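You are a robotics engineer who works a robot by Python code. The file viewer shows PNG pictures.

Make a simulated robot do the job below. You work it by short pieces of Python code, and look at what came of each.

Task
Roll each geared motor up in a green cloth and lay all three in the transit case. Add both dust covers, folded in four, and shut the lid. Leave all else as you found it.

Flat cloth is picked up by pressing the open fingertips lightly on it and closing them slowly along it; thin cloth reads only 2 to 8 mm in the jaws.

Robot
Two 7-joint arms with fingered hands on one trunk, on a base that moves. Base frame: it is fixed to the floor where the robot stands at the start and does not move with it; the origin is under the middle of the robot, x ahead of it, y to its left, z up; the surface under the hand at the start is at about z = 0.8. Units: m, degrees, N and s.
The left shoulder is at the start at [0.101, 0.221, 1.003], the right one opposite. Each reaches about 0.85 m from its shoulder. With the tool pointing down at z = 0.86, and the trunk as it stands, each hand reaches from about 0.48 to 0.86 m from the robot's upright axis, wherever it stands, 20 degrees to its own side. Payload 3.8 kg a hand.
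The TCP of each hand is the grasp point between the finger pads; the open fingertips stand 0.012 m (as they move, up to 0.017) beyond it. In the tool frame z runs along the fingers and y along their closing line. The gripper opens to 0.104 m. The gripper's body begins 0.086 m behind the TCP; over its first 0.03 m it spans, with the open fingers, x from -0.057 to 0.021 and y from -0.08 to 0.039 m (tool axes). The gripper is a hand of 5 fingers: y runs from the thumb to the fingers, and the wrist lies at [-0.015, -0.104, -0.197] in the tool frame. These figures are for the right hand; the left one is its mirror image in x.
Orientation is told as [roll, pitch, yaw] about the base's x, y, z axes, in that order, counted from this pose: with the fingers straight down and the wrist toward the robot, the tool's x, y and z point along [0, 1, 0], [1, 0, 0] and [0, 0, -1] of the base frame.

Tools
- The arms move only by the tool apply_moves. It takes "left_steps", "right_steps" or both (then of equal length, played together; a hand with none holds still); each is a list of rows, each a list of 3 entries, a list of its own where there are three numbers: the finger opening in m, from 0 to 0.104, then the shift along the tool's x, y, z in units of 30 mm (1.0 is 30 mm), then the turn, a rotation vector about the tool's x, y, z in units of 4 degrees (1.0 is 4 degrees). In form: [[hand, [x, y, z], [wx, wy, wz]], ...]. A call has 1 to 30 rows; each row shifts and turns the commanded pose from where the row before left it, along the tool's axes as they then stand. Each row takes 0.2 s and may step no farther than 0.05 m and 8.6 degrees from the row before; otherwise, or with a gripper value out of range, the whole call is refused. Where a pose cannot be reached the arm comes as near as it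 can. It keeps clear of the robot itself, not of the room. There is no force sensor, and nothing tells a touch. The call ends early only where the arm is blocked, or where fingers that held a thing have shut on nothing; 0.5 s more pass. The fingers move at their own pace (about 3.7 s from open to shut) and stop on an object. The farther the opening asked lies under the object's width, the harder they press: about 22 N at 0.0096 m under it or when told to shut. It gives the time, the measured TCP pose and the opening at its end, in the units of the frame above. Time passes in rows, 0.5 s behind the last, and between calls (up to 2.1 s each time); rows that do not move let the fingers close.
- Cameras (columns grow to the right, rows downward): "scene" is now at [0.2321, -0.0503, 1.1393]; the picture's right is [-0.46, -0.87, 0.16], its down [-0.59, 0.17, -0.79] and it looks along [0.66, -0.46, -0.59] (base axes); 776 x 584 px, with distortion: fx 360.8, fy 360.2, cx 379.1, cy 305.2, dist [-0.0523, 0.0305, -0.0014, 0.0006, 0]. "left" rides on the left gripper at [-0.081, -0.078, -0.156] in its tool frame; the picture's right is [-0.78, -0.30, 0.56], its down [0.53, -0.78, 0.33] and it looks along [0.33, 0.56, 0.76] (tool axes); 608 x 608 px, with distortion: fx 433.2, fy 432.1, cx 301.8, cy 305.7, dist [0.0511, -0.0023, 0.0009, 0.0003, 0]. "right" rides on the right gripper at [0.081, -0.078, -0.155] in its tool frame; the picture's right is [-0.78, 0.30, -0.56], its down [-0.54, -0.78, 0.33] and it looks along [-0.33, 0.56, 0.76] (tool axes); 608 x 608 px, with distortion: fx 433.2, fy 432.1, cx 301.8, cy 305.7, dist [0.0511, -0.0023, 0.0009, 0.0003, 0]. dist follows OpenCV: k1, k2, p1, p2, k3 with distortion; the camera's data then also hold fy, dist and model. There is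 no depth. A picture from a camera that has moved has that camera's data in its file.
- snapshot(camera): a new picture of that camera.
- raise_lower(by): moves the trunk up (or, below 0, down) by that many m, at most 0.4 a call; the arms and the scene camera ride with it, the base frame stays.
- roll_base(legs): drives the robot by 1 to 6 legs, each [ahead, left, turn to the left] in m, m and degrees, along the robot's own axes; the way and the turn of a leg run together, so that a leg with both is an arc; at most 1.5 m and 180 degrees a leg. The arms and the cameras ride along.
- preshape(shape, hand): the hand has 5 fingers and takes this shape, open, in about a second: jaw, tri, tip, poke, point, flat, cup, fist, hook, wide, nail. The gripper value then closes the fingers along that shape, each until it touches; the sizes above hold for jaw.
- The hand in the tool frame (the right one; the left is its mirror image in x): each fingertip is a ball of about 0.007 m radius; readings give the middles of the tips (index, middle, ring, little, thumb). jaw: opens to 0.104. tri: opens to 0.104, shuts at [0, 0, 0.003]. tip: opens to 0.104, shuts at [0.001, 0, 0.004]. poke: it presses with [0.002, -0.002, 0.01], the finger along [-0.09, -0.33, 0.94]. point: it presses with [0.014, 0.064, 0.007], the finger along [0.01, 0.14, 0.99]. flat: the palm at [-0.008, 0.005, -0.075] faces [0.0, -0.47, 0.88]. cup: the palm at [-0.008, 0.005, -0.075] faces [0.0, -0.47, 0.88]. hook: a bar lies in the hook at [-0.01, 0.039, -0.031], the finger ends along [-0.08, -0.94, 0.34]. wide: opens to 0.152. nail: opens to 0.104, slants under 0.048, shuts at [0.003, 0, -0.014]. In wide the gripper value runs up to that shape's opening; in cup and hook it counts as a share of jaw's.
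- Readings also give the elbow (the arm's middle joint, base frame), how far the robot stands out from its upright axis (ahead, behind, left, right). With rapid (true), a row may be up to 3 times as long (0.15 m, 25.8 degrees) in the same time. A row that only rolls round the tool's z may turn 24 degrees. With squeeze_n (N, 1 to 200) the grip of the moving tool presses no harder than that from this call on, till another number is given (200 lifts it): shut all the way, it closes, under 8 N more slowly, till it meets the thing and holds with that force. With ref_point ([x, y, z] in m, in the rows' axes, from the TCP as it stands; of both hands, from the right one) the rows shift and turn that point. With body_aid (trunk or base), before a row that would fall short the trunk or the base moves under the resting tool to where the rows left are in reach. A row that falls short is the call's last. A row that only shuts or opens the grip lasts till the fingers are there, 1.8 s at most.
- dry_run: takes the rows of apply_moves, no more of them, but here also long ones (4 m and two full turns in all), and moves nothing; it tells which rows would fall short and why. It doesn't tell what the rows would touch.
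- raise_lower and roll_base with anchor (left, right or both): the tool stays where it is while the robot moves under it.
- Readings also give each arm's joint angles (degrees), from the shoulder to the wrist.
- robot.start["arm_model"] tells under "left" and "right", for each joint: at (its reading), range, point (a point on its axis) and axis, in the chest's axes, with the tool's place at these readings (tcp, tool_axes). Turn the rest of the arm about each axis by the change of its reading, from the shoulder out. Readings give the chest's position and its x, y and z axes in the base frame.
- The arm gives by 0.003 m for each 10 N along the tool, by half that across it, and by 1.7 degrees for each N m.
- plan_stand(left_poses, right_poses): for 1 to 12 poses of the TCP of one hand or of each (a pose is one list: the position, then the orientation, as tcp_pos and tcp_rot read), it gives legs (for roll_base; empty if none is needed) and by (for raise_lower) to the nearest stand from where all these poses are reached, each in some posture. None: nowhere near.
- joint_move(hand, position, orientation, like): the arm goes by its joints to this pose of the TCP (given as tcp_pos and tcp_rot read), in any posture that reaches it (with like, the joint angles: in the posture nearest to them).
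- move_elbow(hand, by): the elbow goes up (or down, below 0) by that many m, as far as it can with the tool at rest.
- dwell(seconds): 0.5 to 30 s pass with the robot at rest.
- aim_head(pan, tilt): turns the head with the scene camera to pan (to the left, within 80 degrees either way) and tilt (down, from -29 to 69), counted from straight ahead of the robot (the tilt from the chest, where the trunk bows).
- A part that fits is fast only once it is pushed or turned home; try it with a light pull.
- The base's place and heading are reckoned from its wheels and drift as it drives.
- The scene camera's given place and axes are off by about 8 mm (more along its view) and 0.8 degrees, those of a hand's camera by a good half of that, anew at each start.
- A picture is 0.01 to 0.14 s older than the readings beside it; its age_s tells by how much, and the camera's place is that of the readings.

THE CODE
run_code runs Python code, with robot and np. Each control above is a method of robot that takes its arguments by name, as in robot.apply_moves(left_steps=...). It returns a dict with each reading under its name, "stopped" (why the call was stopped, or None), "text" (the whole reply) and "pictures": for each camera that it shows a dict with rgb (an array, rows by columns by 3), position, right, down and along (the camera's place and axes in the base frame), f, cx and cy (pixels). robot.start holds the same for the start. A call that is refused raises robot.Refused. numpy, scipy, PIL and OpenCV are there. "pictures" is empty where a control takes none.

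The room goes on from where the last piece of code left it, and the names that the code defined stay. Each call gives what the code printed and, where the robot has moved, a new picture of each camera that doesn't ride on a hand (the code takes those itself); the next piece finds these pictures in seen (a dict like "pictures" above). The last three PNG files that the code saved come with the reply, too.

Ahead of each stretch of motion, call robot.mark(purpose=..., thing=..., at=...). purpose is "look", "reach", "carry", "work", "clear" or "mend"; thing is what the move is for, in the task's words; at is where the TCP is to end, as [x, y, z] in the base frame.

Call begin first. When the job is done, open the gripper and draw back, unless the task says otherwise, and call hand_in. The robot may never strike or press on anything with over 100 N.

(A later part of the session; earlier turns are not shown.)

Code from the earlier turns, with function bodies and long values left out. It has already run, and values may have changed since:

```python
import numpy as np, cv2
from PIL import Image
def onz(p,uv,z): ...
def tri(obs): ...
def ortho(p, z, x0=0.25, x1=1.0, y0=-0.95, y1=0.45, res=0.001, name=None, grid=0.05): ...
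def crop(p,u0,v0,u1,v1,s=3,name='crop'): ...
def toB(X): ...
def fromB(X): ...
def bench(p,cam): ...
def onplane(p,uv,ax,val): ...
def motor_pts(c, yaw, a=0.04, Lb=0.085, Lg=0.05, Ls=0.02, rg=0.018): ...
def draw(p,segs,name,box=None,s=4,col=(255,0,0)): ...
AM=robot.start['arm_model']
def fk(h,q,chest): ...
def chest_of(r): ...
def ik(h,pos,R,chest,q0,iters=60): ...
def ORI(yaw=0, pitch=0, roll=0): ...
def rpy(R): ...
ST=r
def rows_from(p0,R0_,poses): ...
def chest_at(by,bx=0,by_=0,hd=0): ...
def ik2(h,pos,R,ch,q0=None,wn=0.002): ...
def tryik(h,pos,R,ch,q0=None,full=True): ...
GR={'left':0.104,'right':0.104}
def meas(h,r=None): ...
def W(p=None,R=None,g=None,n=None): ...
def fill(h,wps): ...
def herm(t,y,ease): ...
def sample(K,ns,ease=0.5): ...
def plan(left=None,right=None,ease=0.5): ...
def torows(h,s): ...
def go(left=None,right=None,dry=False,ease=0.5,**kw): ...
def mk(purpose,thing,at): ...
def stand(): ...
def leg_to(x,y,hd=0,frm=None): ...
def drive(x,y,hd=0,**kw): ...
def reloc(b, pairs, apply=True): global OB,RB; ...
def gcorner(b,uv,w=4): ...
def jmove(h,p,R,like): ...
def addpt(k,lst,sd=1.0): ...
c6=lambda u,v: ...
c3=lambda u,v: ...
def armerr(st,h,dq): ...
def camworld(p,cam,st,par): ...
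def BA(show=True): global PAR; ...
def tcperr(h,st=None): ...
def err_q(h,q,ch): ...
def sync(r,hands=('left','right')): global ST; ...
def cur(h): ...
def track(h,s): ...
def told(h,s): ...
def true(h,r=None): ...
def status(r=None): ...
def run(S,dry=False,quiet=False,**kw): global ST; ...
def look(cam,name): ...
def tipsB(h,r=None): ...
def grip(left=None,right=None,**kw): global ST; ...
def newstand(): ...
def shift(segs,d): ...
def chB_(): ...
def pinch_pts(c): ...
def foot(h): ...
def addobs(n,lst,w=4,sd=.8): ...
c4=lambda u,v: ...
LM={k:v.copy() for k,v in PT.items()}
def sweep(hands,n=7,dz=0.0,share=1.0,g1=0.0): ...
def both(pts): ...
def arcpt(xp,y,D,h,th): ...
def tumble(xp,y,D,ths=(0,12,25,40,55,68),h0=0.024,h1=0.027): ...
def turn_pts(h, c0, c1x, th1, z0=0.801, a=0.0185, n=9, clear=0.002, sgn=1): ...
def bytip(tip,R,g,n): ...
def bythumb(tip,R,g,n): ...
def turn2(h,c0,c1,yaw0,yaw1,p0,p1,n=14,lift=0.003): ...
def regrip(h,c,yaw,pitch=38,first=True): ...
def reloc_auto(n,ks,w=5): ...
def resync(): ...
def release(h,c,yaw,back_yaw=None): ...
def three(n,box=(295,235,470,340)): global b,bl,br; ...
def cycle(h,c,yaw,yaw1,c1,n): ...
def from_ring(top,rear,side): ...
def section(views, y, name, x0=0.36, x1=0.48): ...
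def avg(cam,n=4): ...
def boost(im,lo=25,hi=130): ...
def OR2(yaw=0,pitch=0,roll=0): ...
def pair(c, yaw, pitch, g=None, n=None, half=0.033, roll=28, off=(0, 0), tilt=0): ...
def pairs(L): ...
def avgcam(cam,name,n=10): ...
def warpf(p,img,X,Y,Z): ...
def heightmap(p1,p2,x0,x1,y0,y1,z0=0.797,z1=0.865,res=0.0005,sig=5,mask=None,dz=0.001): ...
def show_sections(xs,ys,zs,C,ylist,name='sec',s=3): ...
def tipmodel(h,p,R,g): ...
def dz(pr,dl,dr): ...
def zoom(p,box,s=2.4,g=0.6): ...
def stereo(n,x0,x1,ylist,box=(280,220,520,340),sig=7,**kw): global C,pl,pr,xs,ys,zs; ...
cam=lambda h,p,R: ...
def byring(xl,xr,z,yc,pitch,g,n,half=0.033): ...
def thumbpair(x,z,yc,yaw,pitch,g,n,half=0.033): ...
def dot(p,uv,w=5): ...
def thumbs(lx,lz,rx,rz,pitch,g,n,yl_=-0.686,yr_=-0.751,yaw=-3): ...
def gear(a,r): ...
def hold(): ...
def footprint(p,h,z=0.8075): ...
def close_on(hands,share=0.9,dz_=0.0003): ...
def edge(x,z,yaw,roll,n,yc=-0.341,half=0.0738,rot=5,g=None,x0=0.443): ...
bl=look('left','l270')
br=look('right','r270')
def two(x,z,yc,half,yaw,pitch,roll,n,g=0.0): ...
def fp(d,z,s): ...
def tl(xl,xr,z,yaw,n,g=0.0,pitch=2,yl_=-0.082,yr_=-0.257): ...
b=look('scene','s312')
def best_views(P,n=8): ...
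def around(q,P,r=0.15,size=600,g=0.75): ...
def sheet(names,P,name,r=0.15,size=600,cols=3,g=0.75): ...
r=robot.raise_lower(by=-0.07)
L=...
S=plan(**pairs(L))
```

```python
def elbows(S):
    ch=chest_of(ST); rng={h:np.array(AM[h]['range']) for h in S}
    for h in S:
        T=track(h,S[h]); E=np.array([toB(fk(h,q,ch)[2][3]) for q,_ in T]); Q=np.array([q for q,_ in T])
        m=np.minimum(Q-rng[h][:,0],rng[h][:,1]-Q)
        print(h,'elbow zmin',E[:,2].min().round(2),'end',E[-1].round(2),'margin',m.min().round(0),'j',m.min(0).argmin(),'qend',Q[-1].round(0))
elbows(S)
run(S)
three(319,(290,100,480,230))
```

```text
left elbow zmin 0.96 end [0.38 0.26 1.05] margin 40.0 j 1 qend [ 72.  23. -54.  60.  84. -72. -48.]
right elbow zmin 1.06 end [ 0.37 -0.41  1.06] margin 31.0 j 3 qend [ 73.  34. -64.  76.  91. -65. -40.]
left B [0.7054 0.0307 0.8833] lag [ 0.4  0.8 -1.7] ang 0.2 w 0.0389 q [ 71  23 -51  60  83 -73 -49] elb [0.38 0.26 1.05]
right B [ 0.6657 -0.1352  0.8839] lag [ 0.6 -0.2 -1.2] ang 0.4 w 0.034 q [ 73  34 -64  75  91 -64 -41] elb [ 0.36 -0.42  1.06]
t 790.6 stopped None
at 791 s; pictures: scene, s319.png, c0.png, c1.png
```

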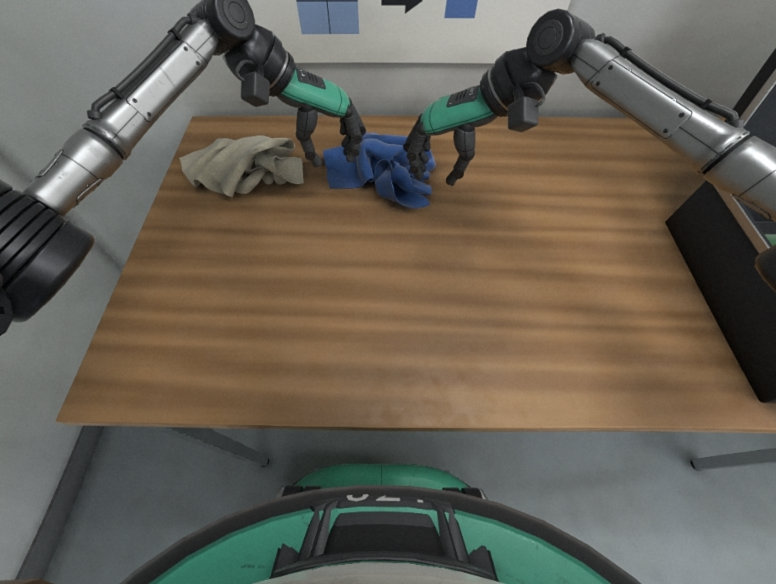

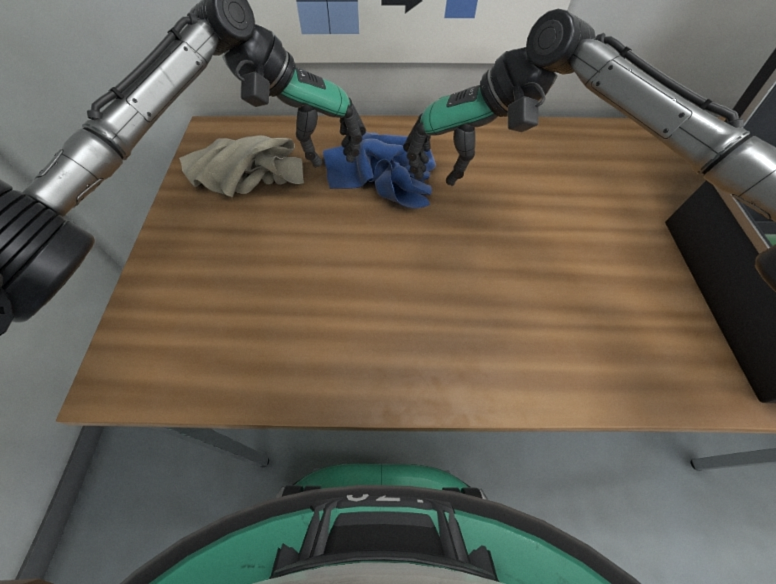

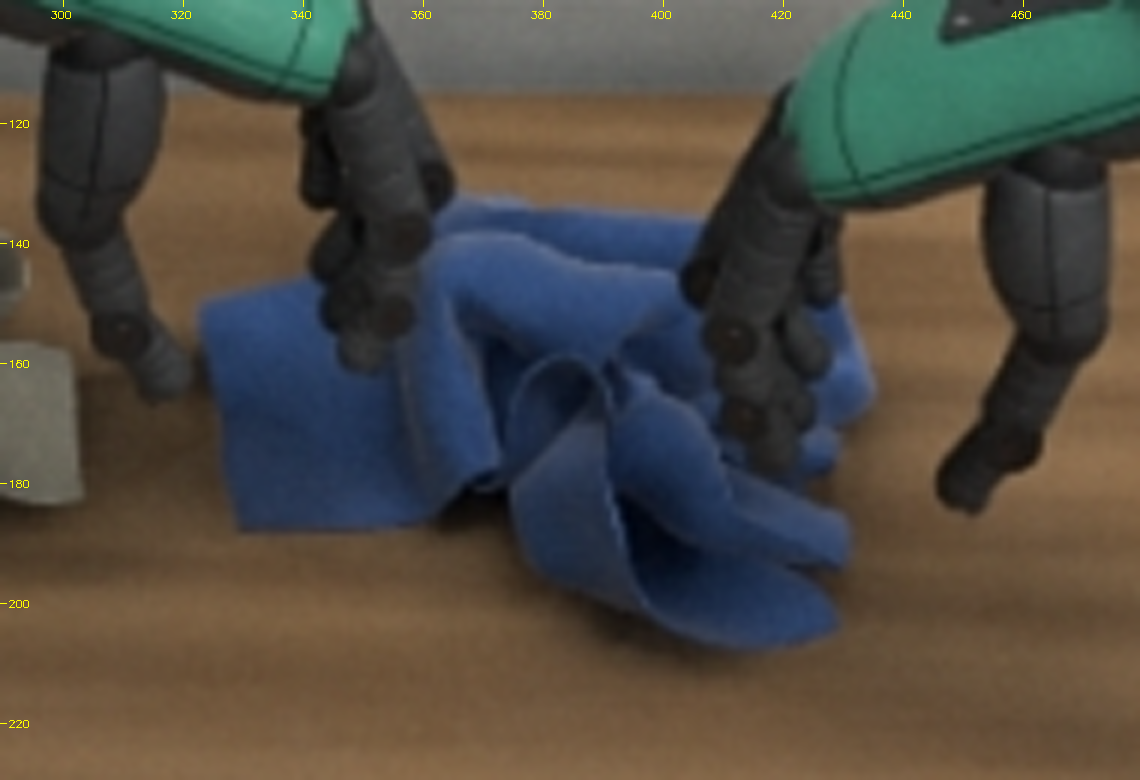

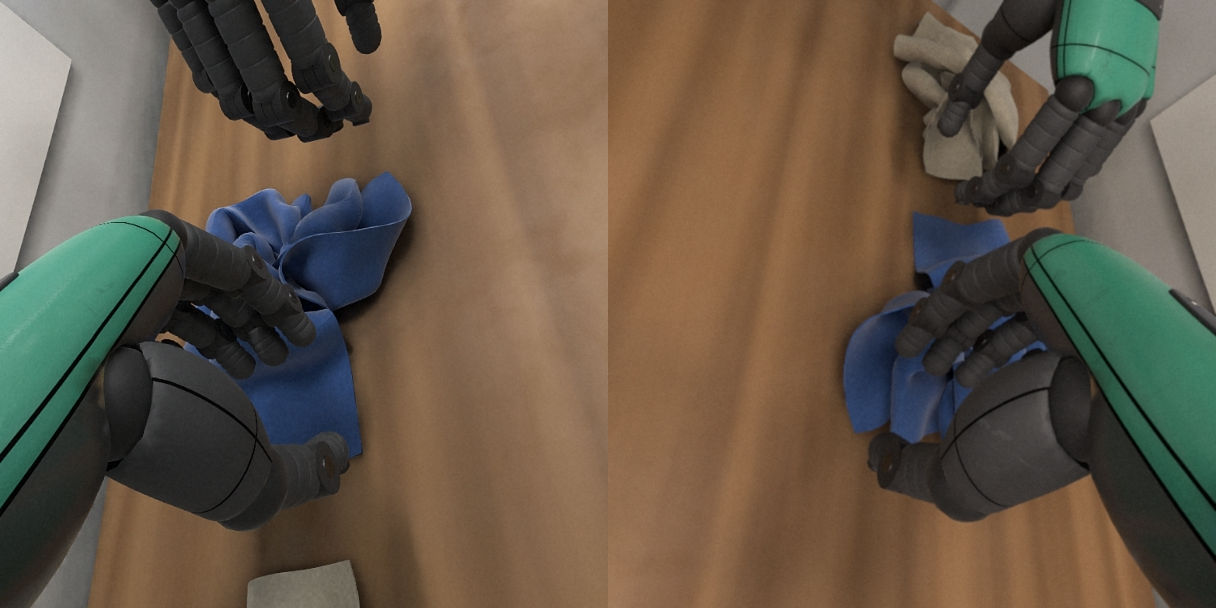

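```python
pl=avgcam('left','l320a',8); pr=avgcam('right','r320a',8)
def crop2(q,box,s,g=0.6):
    qq=dict(q); qq['rgb']=np.clip((q['rgb']/255.)**g*255*1.1,0,255).astype(np.uint8); return crop(qq,*box,s,None)
Image.fromarray(np.hstack([crop2(pl,(220,160,440,470),3),crop2(pr,(210,190,430,500),3)])).save('c0.png')
blue=lambda f:(f[...,2]>f[...,0]*1.15)
xs,ys,zs,C=heightmap(pl,pr,0.64,0.80,-0.16,0.07,sig=6,z1=0.875,mask=blue)
show_sections(xs,ys,zs,C,[-0.13,-0.12,-0.11,-0.10,-0.09,-0.08,0.0,0.02,0.035],s=3)
```

```text
at 791 s; pictures: r320a.png, c0.png, sec.png
```

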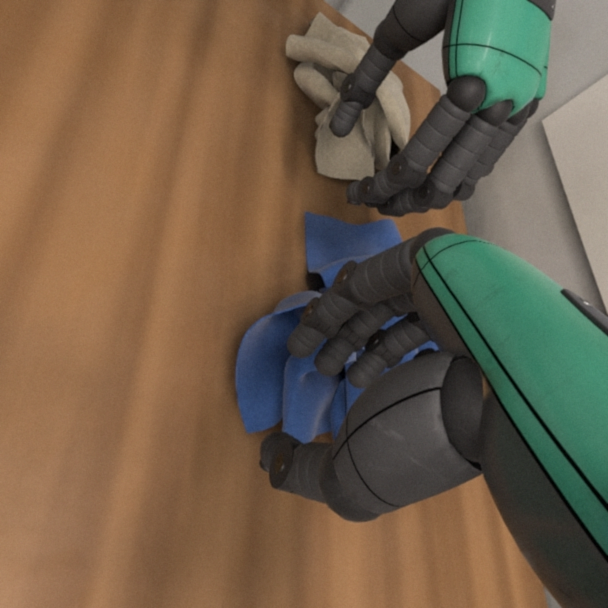

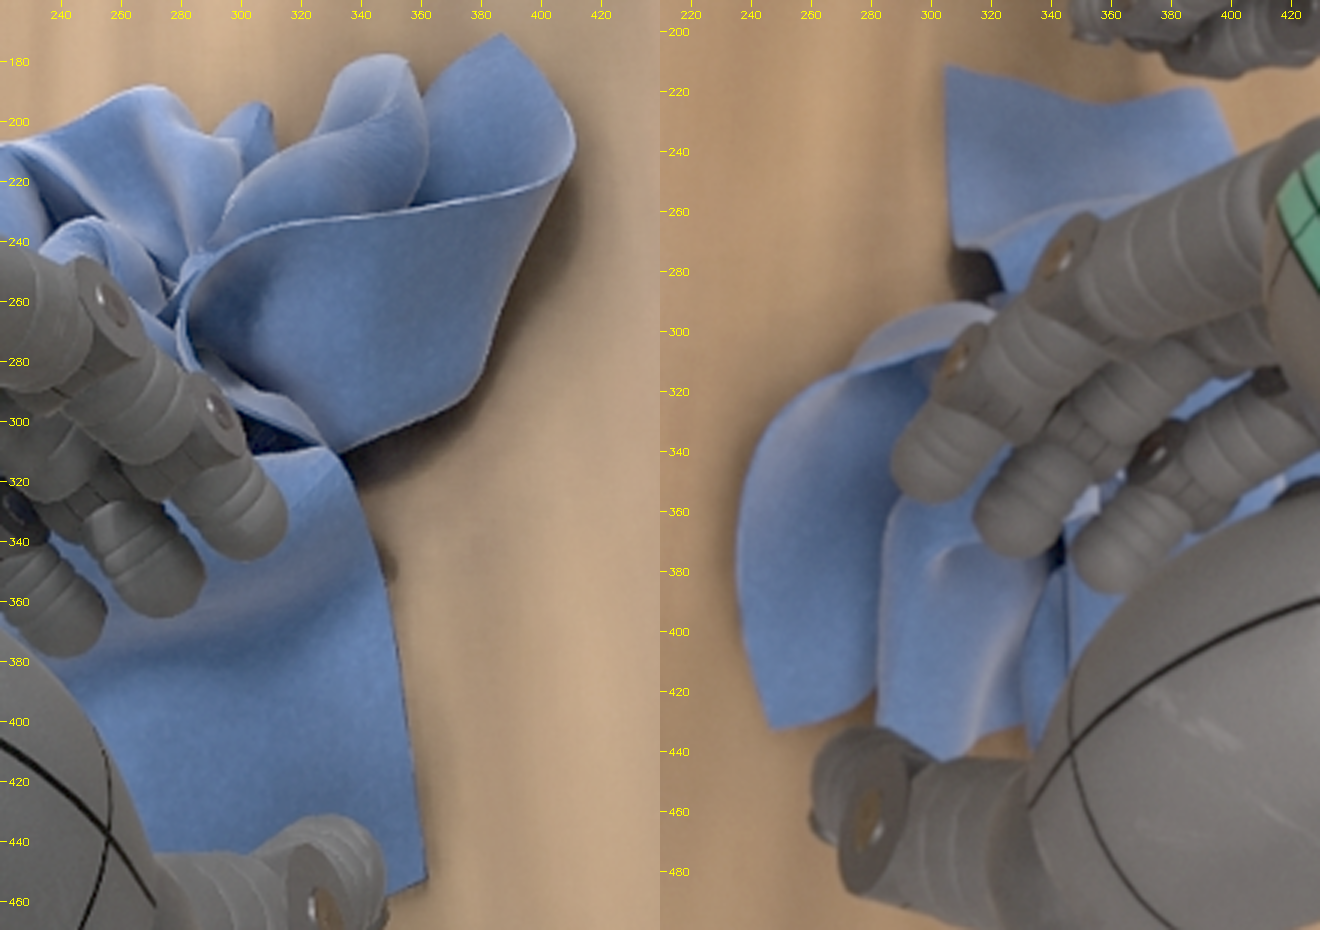

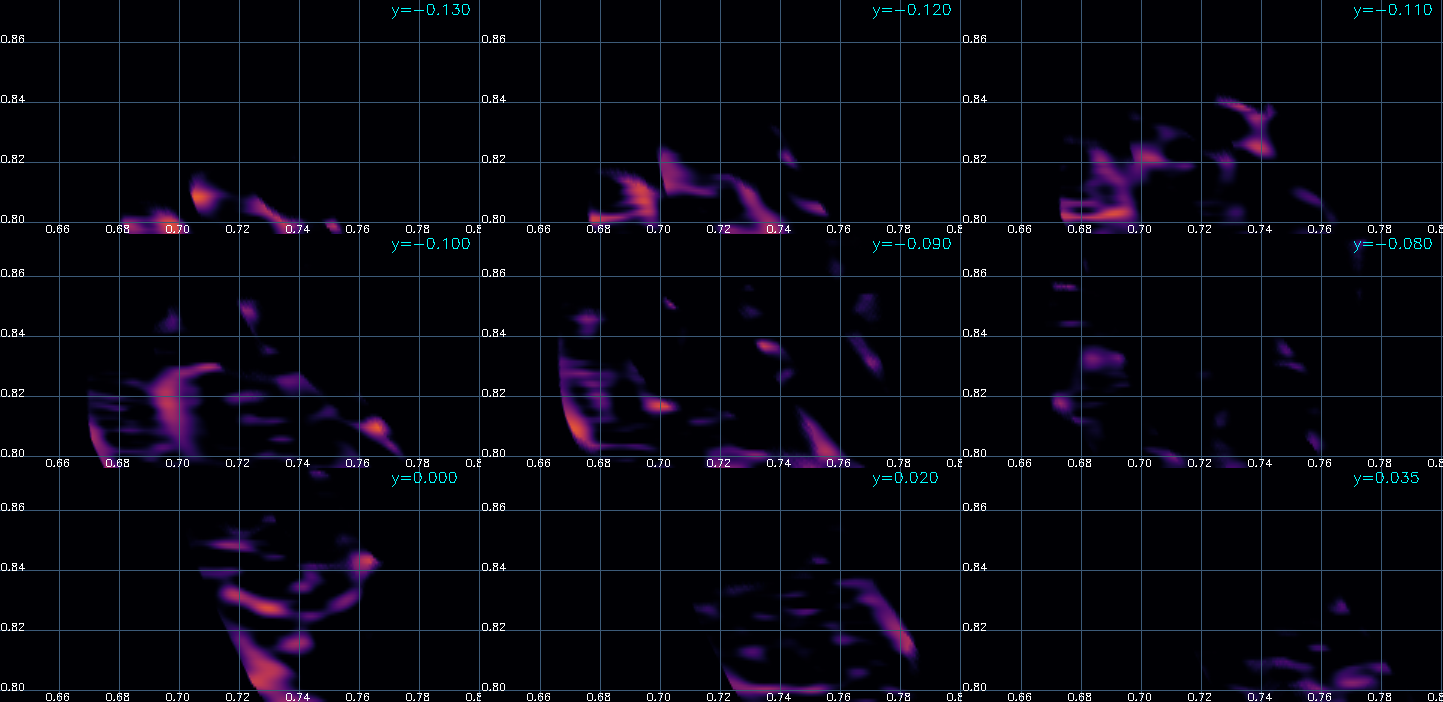

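```python
c1=tri([(pl,(387,171)),(pr,(247,432))]); c2=tri([(pl,(362,453)),(pr,(305,212))]); print(c1,c2)
print('own cam',onz(pr,(247,432),0.802),onz(pl,(362,453),0.802))
print('edge r',onz(pr,[(240,405),(236,380),(236,360),(240,340),(283,417),(284,380),(287,360)],0.803).round(3))
print('edge l',onz(pl,[(356,410),(350,370),(345,340)],0.803).round(3))
Image.fromarray(np.hstack([ortho(pl,0.803,0.64,0.82,-0.18,0.08,0.0003,grid=0.02),ortho(pr,0.803,0.64,0.82,-0.18,0.08,0.0003,grid=0.02)])).save('c0.png')
```

```text
(array([ 0.6836, -0.1365,  0.7998]), [array([-0.5,  0. ]), array([-0.5, -0.1])]) (array([0.7234, 0.0471, 0.8003]), [array([-0.5, -0. ]), array([-0.3, -0.1])])
own cam [ 0.68287693 -0.13694327  0.802     ] [0.72221253 0.04734231 0.802     ]
edge r [[ 0.676 -0.122  0.803]
 [ 0.672 -0.108  0.803]
 [ 0.671 -0.095  0.803]
 [ 0.673 -0.081  0.803]
 [ 0.707 -0.125  0.803]
 [ 0.707 -0.101  0.803]
 [ 0.708 -0.087  0.803]]
edge l [[ 0.723  0.024  0.803]
 [ 0.724 -0.     0.803]
 [ 0.726 -0.02   0.803]]
at 791 s; pictures: c0.png
```

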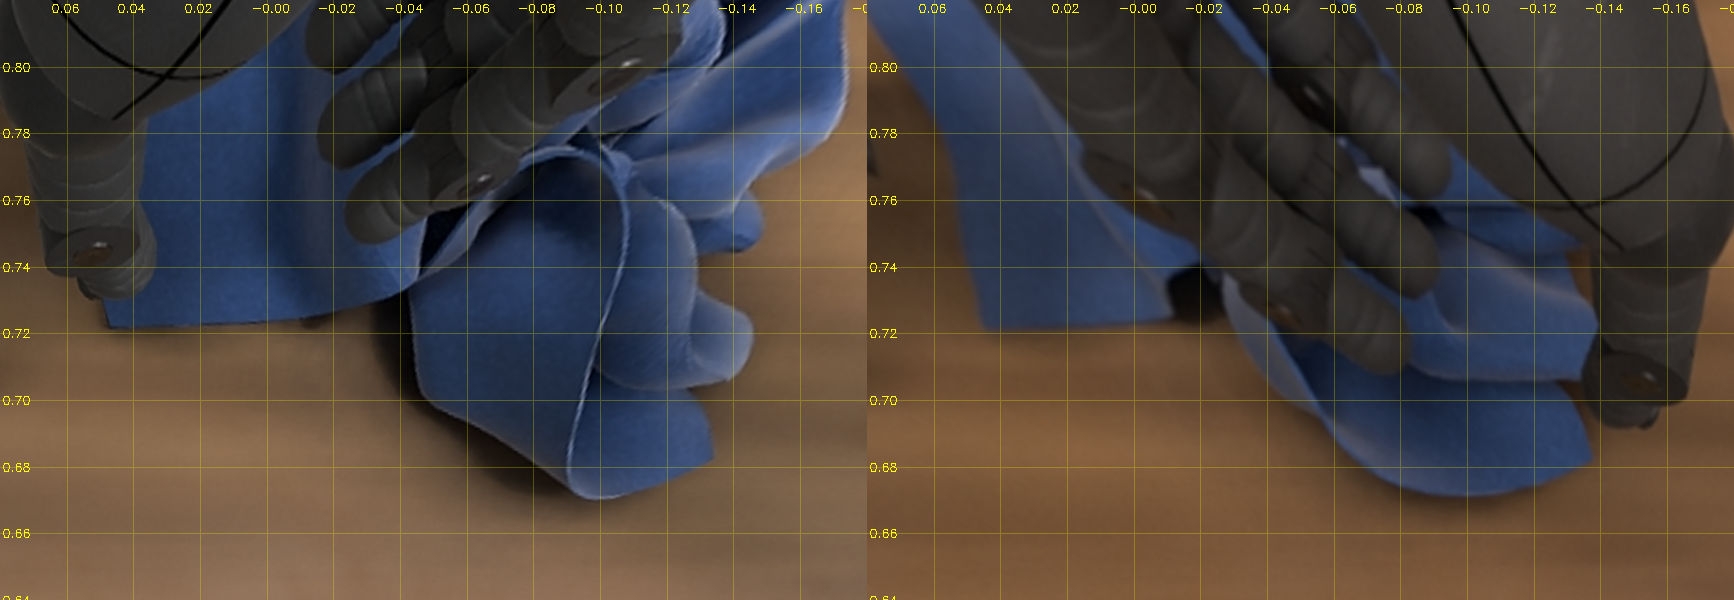

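```python
Rl=ORI(-82,1); Rr=ORI(101,1)
tl_=np.array([0.7345,0.039,0.8074]); tr_=np.array([0.6885,-0.127,0.8074])
L=[(bythumb(tl_+[-0.004,0.002,0.035],ORI(-80,1),0.033,None),bythumb(tr_+[-0.004,-0.006,0.04],ORI(96,1),0.031,None)),
   (bythumb(tl_+[0,0,0.006],Rl,0.032,3),bythumb(tr_+[0,0,0.006],Rr,0.030,3))]
S=plan(**pairs(L)); ok=run(S,dry=True); elbows(S)
if ok:
    mk('reach','dust cover (blue)',[0.71,-0.045,0.811]); run(S)
    three(321,(290,100,480,230))
    Image.fromarray(np.hstack([crop2(dict(bl,rgb=footprint(bl,'left')),(230,280,430,520),3),crop2(dict(br,rgb=footprint(br,'right')),(180,280,380,520),3)])).save('c1.png')
    print(tipsB('left').round(4),tipsB('right').round(4))
```

```text
7 rows: left hand would fall short: row 6, 7 (row 6: the arm is stretched; short by 0.004 m and 0.0 degrees; the last pose is in reach with the trunk moved by -0.1 m; with body_aid the robot looks for a place from which the rows are in reach)
left elbow zmin 1.05 end [0.41 0.15 1.09] margin 9.0 j 3 qend [ 81.   1. -51.  11.  87. -72. -83.]
right elbow zmin 1.06 end [ 0.41 -0.29  1.06] margin 28.0 j 3 qend [ 77.   8. -65.  30. 100. -80. -88.]
at 791 s; pictures: scene
```

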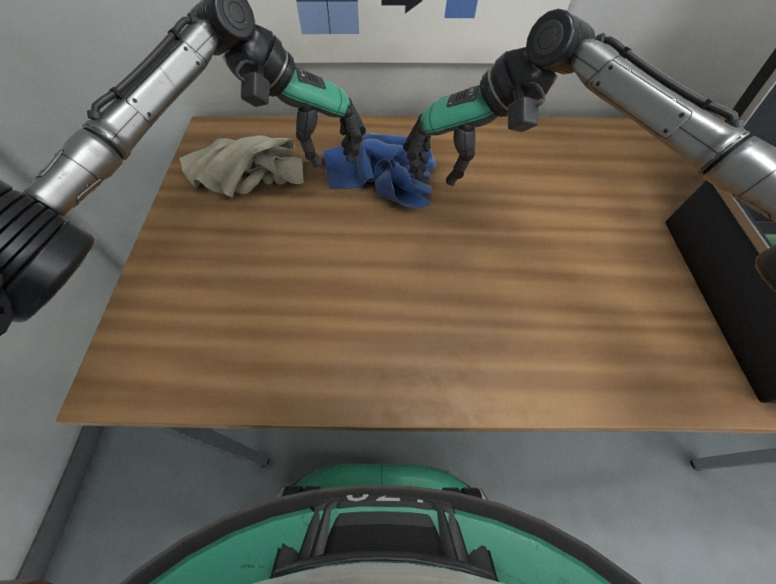

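```python
Rl=ORI(-69,1,3); Rr=ORI(99,1,-2)
tl_=np.array([0.7325,0.039,0.8074]); tr_=np.array([0.6885,-0.127,0.8074])
L=[(bythumb(tl_+[-0.006,0.002,0.035],ORI(-70,1,2),0.033,None),bythumb(tr_+[-0.004,-0.006,0.04],ORI(94,1,-1),0.031,None)),
   (bythumb(tl_+[0,0,0.006],Rl,0.032,3),bythumb(tr_+[0,0,0.006],Rr,0.030,3))]
S=plan(**pairs(L)); ok=run(S,dry=True); elbows(S)
print(tryik('left',L[1][0]['p']+[0.006,-0.013,-0.006],Rl,chB_(),np.array(ST['left_joint angles'])))
if ok:
    mk('reach','dust cover (blue)',[0.71,-0.045,0.811]); run(S)
    three(321,(290,100,480,230))
    Image.fromarray(np.hstack([crop2(dict(bl,rgb=footprint(bl,'left')),(230,280,430,520),3),crop2(dict(br,rgb=footprint(br,'right')),(180,280,380,520),3)])).save('c1.png')
    print(tipsB('left').round(4),tipsB('right').round(4))
```

```text
7 rows: every row is in reach
left elbow zmin 1.04 end [0.39 0.21 1.04] margin 36.0 j 1 qend [ 71.  13. -53.  42.  80. -63. -57.]
right elbow zmin 1.06 end [ 0.4  -0.31  1.06] margin 36.0 j 1 qend [ 75.  13. -65.  39.  99. -76. -83.]
OK  m 33 q[ 74  10 -58  35  85 -60 -60] elb[0.4  0.19 1.05]
left B [0.7401 0.0171 0.8151] lag [-0.7  0.1 -1.7] ang 0.4 w 0.0327 q [ 70  13 -52  42  80 -64 -58] elb [0.39 0.21 1.04]
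right B [ 0.685  -0.1047  0.817 ] lag [-0.1  0.2  0.2] ang 0.4 w 0.0304 q [ 75  13 -63  39  98 -76 -84] elb [ 0.4  -0.32  1.05]
t 792.5 stopped None
[[ 0.7434 -0.006   0.8107]
 [ 0.759  -0.0016  0.812 ]
 [ 0.7728  0.006   0.8169]
 [ 0.7869  0.009   0.83  ]
 [ 0.7315  0.0397  0.8113]] [[ 0.6761 -0.0835  0.813 ]
 [ 0.6922 -0.0801  0.8144]
 [ 0.7099 -0.078   0.8188]
 [ 0.7216 -0.0737  0.8305]
 [ 0.6884 -0.1272  0.8128]]
at 793 s; pictures: scene, s321.png, c0.png, c1.png
```

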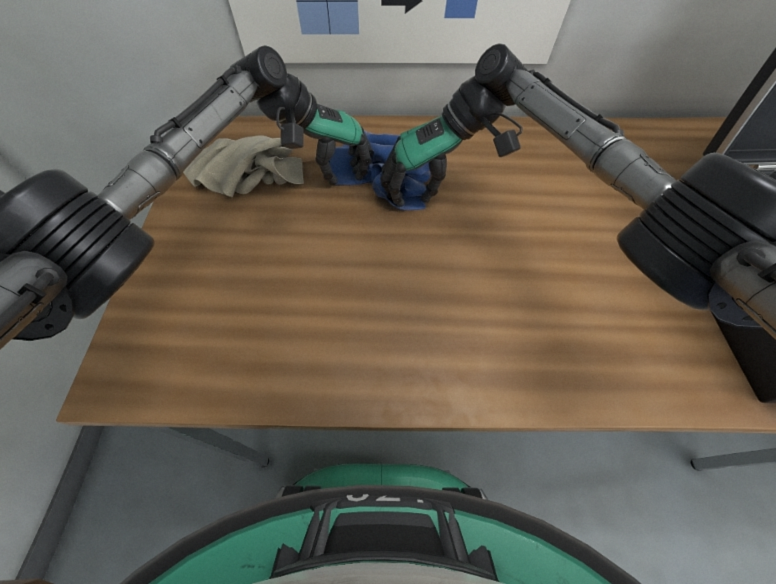

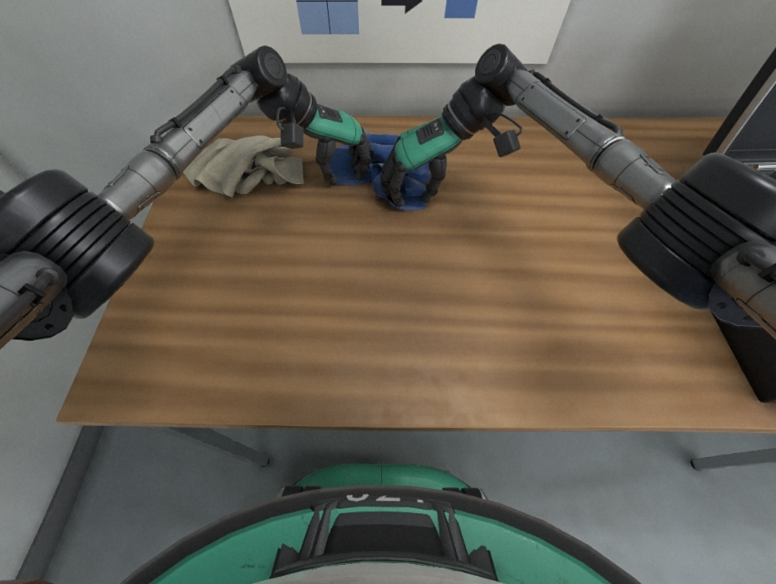

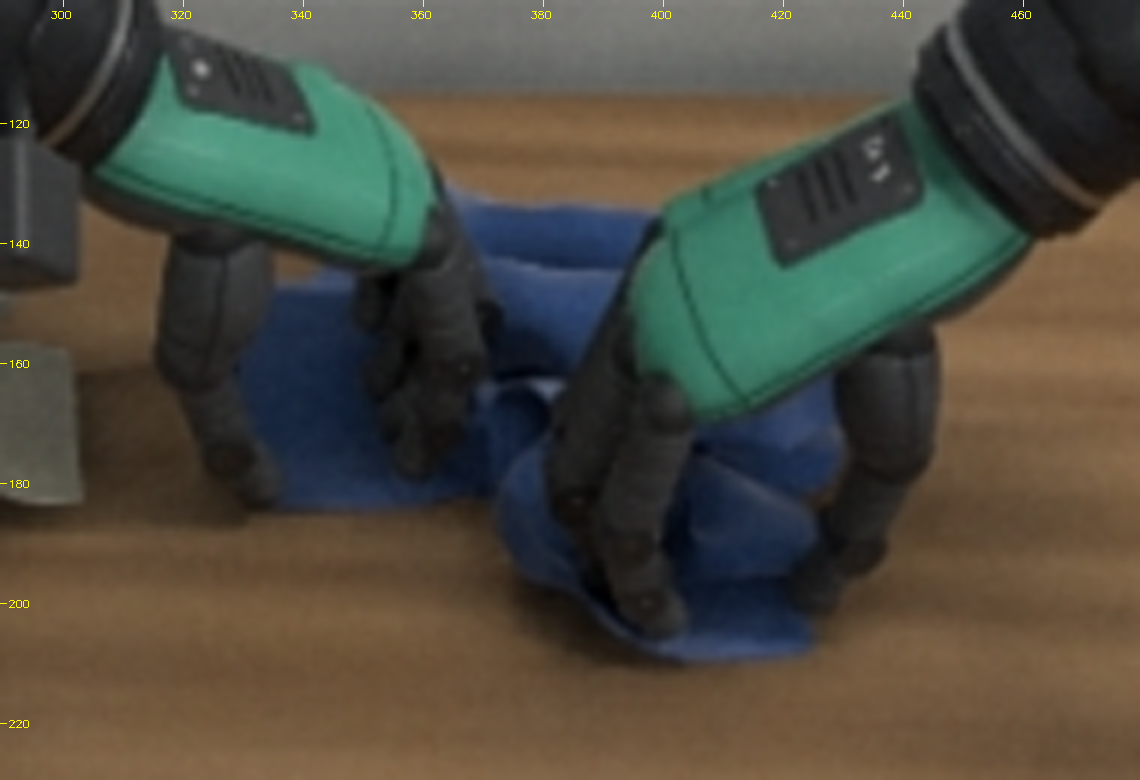

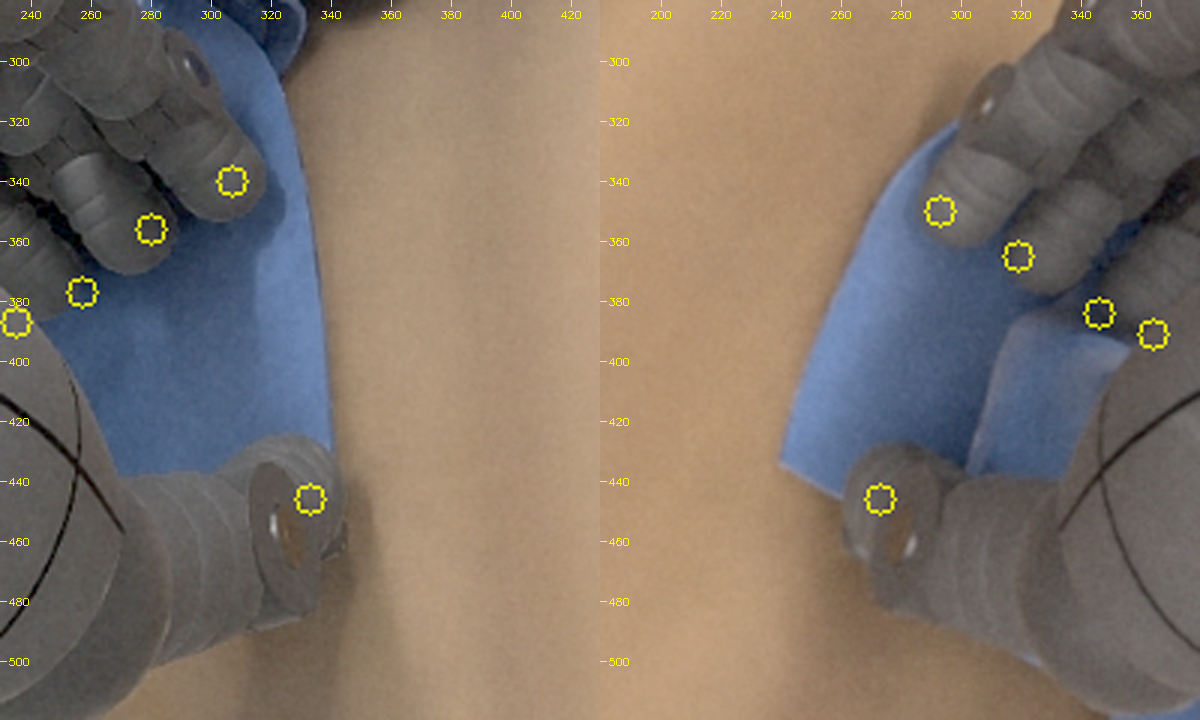

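```python
print('R',onz(br,[(239,434),(258,444),(255,390),(275,345),(303,437),(310,395)],0.802).round(4))
print('L',onz(bl,[(340,425),(336,380),(330,340)],0.802).round(4))
Image.fromarray(np.hstack([ortho(bl,0.802,0.64,0.80,-0.16,0.08,0.0003,grid=0.02),ortho(br,0.802,0.64,0.80,-0.16,0.08,0.0003,grid=0.02)])).save('c0.png')
Image.fromarray(np.hstack([bl['rgb'],br['rgb']])).save('c1.png')
q=avgcam('scene','s321a',8); crop(q,310,165,440,220,10,'c2');
```

```text
R [[ 0.6745 -0.1298  0.802 ]
 [ 0.6842 -0.1282  0.802 ]
 [ 0.671  -0.1096  0.802 ]
 [ 0.6686 -0.0845  0.802 ]
 [ 0.7025 -0.1126  0.802 ]
 [ 0.6968 -0.0931  0.802 ]]
L [[ 0.7315  0.031   0.802 ]
 [ 0.7325  0.0123  0.802 ]
 [ 0.7348 -0.0062  0.802 ]]
at 793 s; pictures: c1.png, s321a.png, c2.png
```

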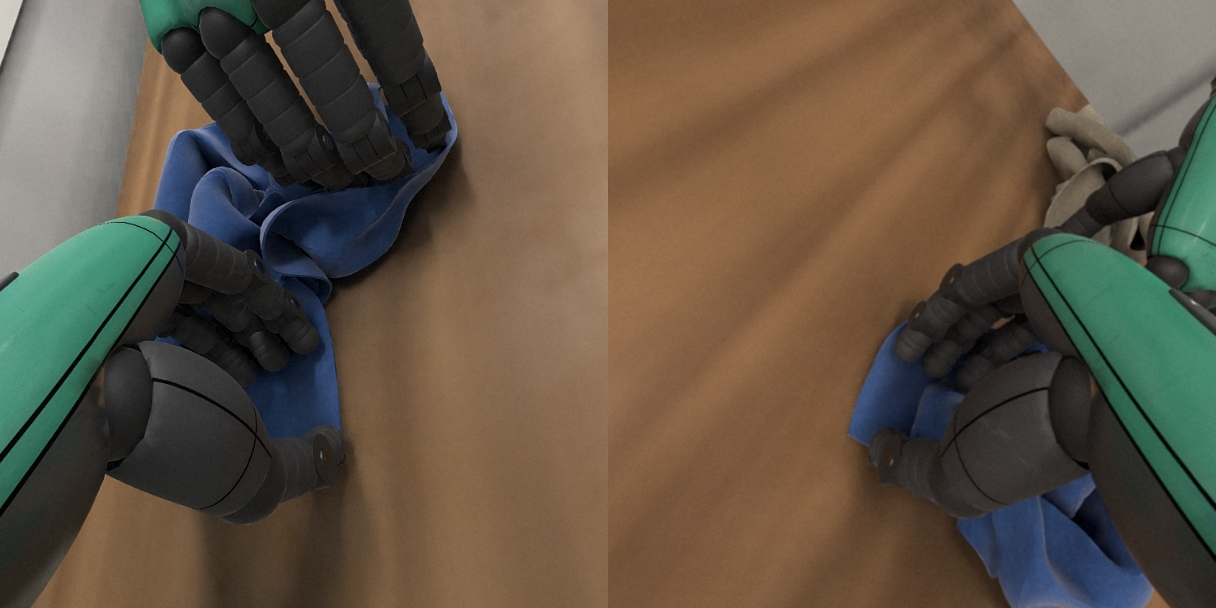

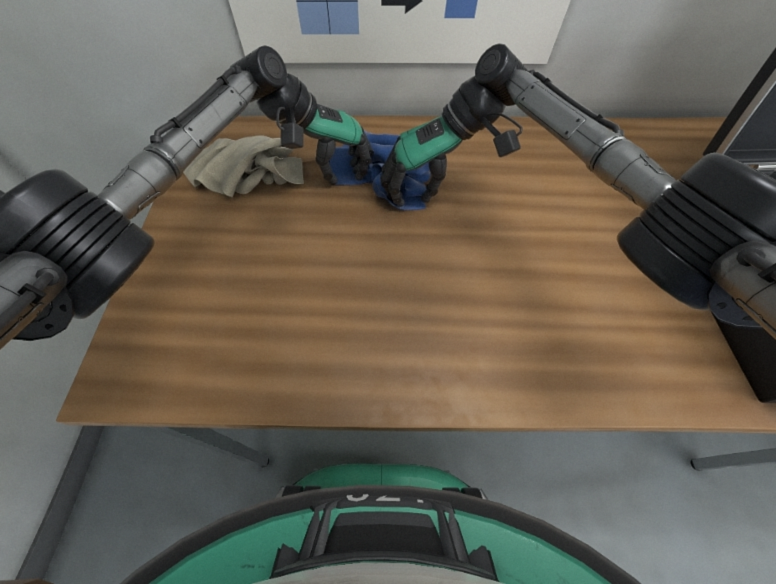

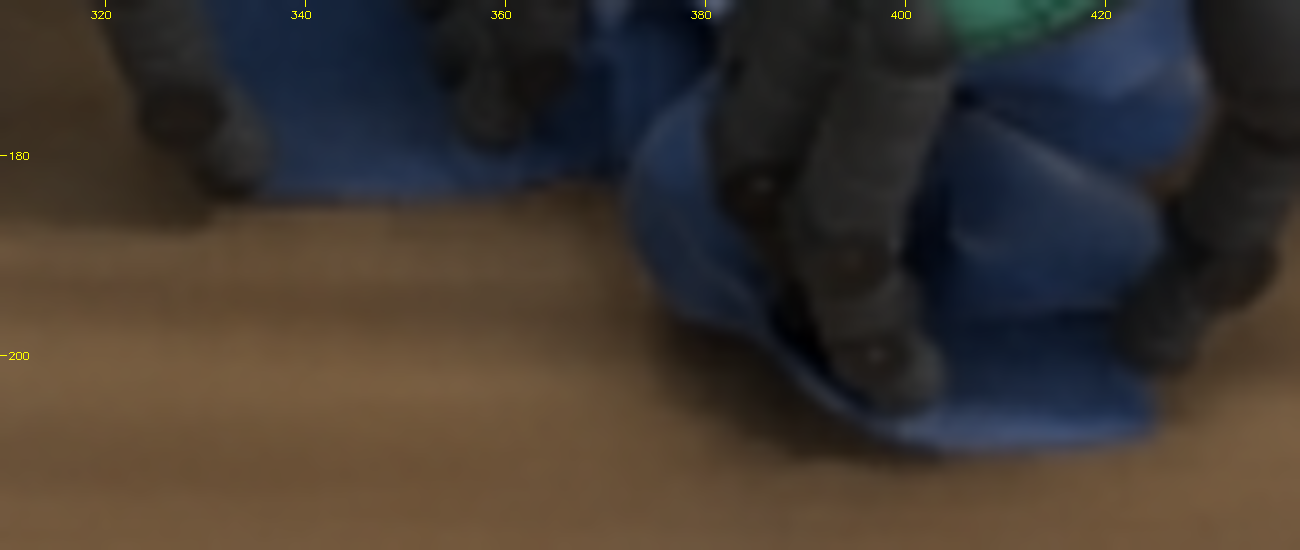

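```python
Rl=ORI(-67,1,3); Rr=ORI(97,1,-2)
tl_=np.array([0.7415,0.0315,0.8074]); tr_=np.array([0.6835,-0.121,0.8074])
L=[(bythumb(tl_+[-0.001,0.001,0.007],Rl,0.029,2),bythumb(tr_+[0,-0.001,0.006],Rr,0.027,2)),
   (bythumb(tl_+[0,0,0.0005],Rl,0.029,2),bythumb(tr_,Rr,0.027,2))]
S=plan(**pairs(L)); ok=run(S,dry=True); elbows(S)
print(tryik('left',L[1][0]['p']+[0.005,-0.011,0],Rl,chB_(),np.array(ST['left_joint angles'])))
if ok:
    run(S)
    three(322,(310,160,440,220))
    Image.fromarray(np.hstack([crop2(dict(bl,rgb=footprint(bl,'left')),(230,280,430,520),3),crop2(dict(br,rgb=footprint(br,'right')),(180,280,380,520),3)])).save('c1.png')
    print(tipsB('left').round(4),tipsB('right').round(4))
```

```text
4 rows: every row is in reach
left elbow zmin 1.04 end [0.4  0.19 1.04] margin 33.0 j 1 qend [ 72.  10. -52.  36.  79. -61. -58.]
right elbow zmin 1.05 end [ 0.4  -0.32  1.05] margin 37.0 j 1 qend [ 73.  14. -64.  43.  97. -74. -80.]
OK  m 29 q[ 75   7 -57  31  84 -59 -60] elb[0.4  0.18 1.06]
left B [0.7487 0.0112 0.8123] lag [-1.2  0.1  1.1] ang 0.2 w 0.0307 q [ 72  11 -52  38  78 -62 -57] elb [0.39 0.2  1.04]
right B [ 0.6813 -0.1     0.8139] lag [0.3 0.3 3.1] ang 0.4 w 0.0271 q [ 73  14 -63  43  97 -74 -81] elb [ 0.4  -0.32  1.05]
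t 793.9 stopped None
[[ 0.7514 -0.0111  0.8092]
 [ 0.768  -0.0046  0.8092]
 [ 0.7815  0.0013  0.8147]
 [ 0.7959  0.0058  0.8273]
 [ 0.7408  0.0315  0.8094]] [[ 0.6735 -0.0806  0.8105]
 [ 0.6897 -0.0788  0.8108]
 [ 0.7058 -0.0758  0.8151]
 [ 0.7198 -0.0734  0.8283]
 [ 0.6849 -0.1219  0.8108]]
at 794 s; pictures: scene, s322.png, c0.png, c1.png
```

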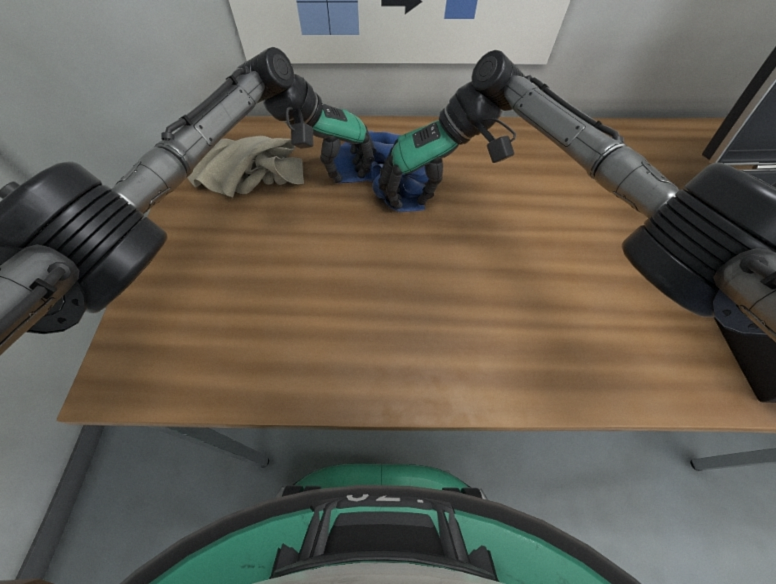

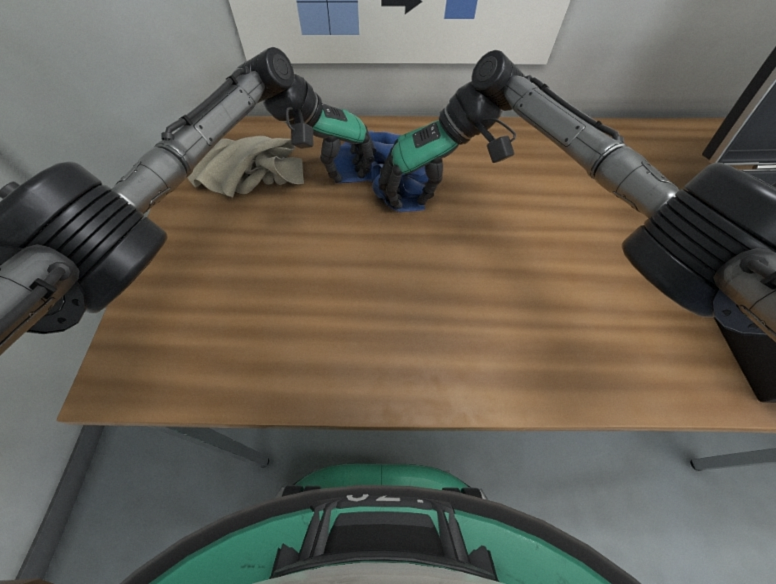

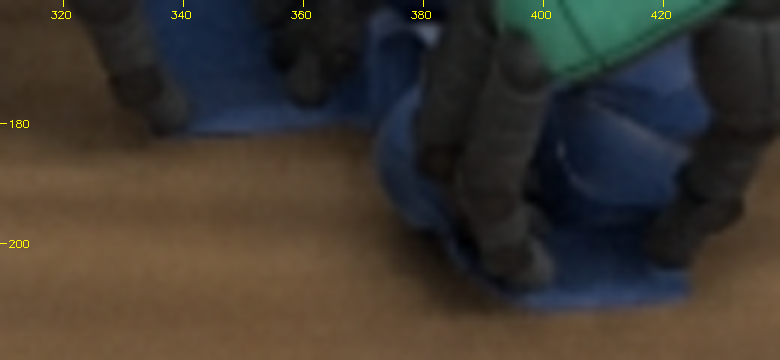

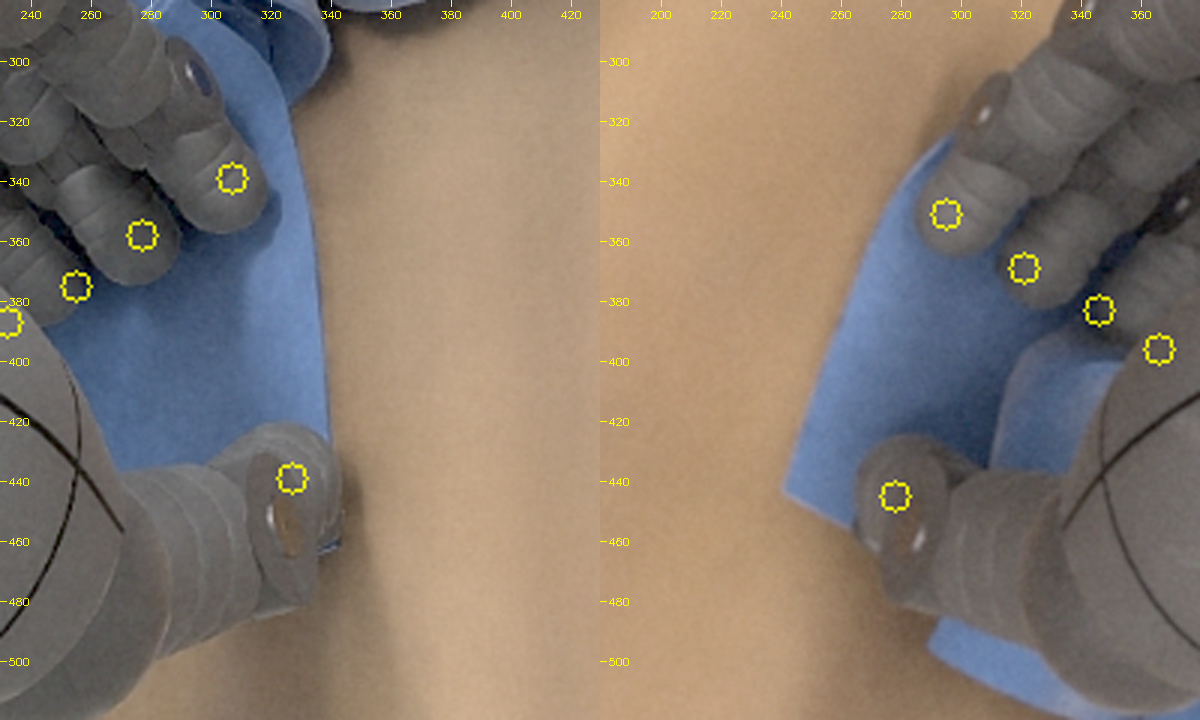

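```python
mk('work','dust cover (blue)',[0.715,-0.045,0.811])
close_on(['left','right'],share=0.8,dz_=0.0008)
three(323,(310,160,440,220))
Image.fromarray(np.hstack([crop2(bl,(230,280,430,520),3),crop2(br,(180,280,380,520),3)])).save('c1.png')
```

```text
!! stopped in row 10 (right hand): the held thing left the tool; the commanded pose is now the measured one []
left B [0.7521 0.0048 0.8132] lag [-0.1 -0.5  1.6] ang 0.2 w 0.0026 q [ 73   9 -52  35  78 -62 -58] elb [0.4  0.19 1.05]
right B [ 0.6805 -0.0939  0.8132] lag [0.2 0.6 1.9] ang 0.3 w 0.0 q [ 73  14 -63  43  96 -74 -80] elb [ 0.39 -0.32  1.05]
t 797.9 stopped stopped in row 10 (right hand): the held thing left the tool; the commanded pose is now the measured one
Traceback (most recent call last):
  File "code252", line 2, in <module>
    close_on(['left','right'],share=0.8,dz_=0.0008)
    ~~~~~~~~^^^^^^^^^^^^^^^^^^^^^^^^^^^^^^^^^^^^^^^
  File "code152", line 5, in close_on
    run(S)
    ~~~^^^
  File "code20", line 50, in run
    print('!!',r['stopped'],[l for l in r['text'].split('\n') if 'short' in l]); status(); sync(r,list(S)); raise RuntimeError('stopped')
                                                                                                            ^^^^^^^^^^^^^^^^^^^^^^^^^^^^^
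RuntimeError: stopped
at 798 s; pictures: scene
```

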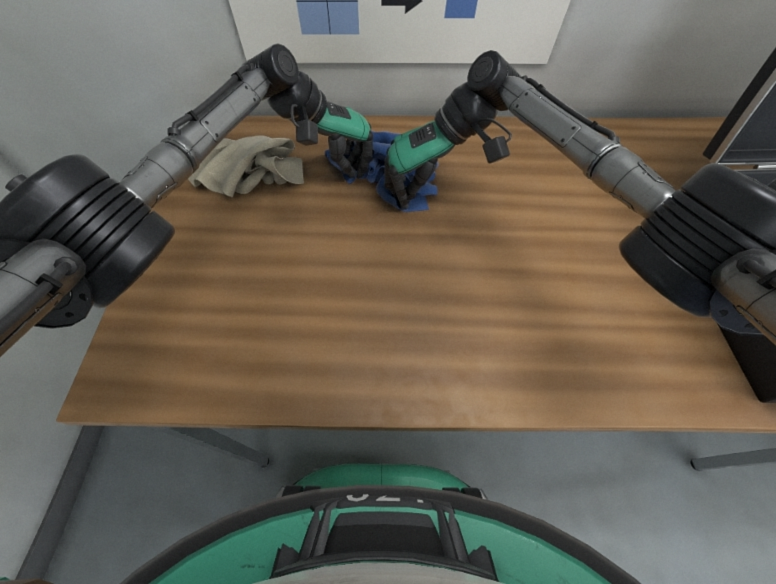

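```python
three(323,(310,150,460,230))
Image.fromarray(np.hstack([crop2(bl,(230,280,430,520),3),crop2(br,(180,280,380,520),3)])).save('c1.png')
print(tipsB('left').round(4),tipsB('right').round(4),GR)
Image.fromarray(np.hstack([bl['rgb'],br['rgb']])).save('c2.png')
```

```text
[[ 7.497e-01 -8.000e-03  8.087e-01]
 [ 7.656e-01  1.000e-04  8.104e-01]
 [ 7.783e-01  1.320e-02  8.143e-01]
 [ 7.921e-01  1.740e-02  8.276e-01]
 [ 7.474e-01  5.600e-03  8.127e-01]] [[ 0.6732 -0.0912  0.8088]
 [ 0.694  -0.0906  0.8099]
 [ 0.7086 -0.0906  0.8127]
 [ 0.7222 -0.0869  0.8271]
 [ 0.682  -0.0915  0.8108]] {'left': 0.0, 'right': 0.0}
at 801 s; pictures: c0.png, c1.png, c2.png
```

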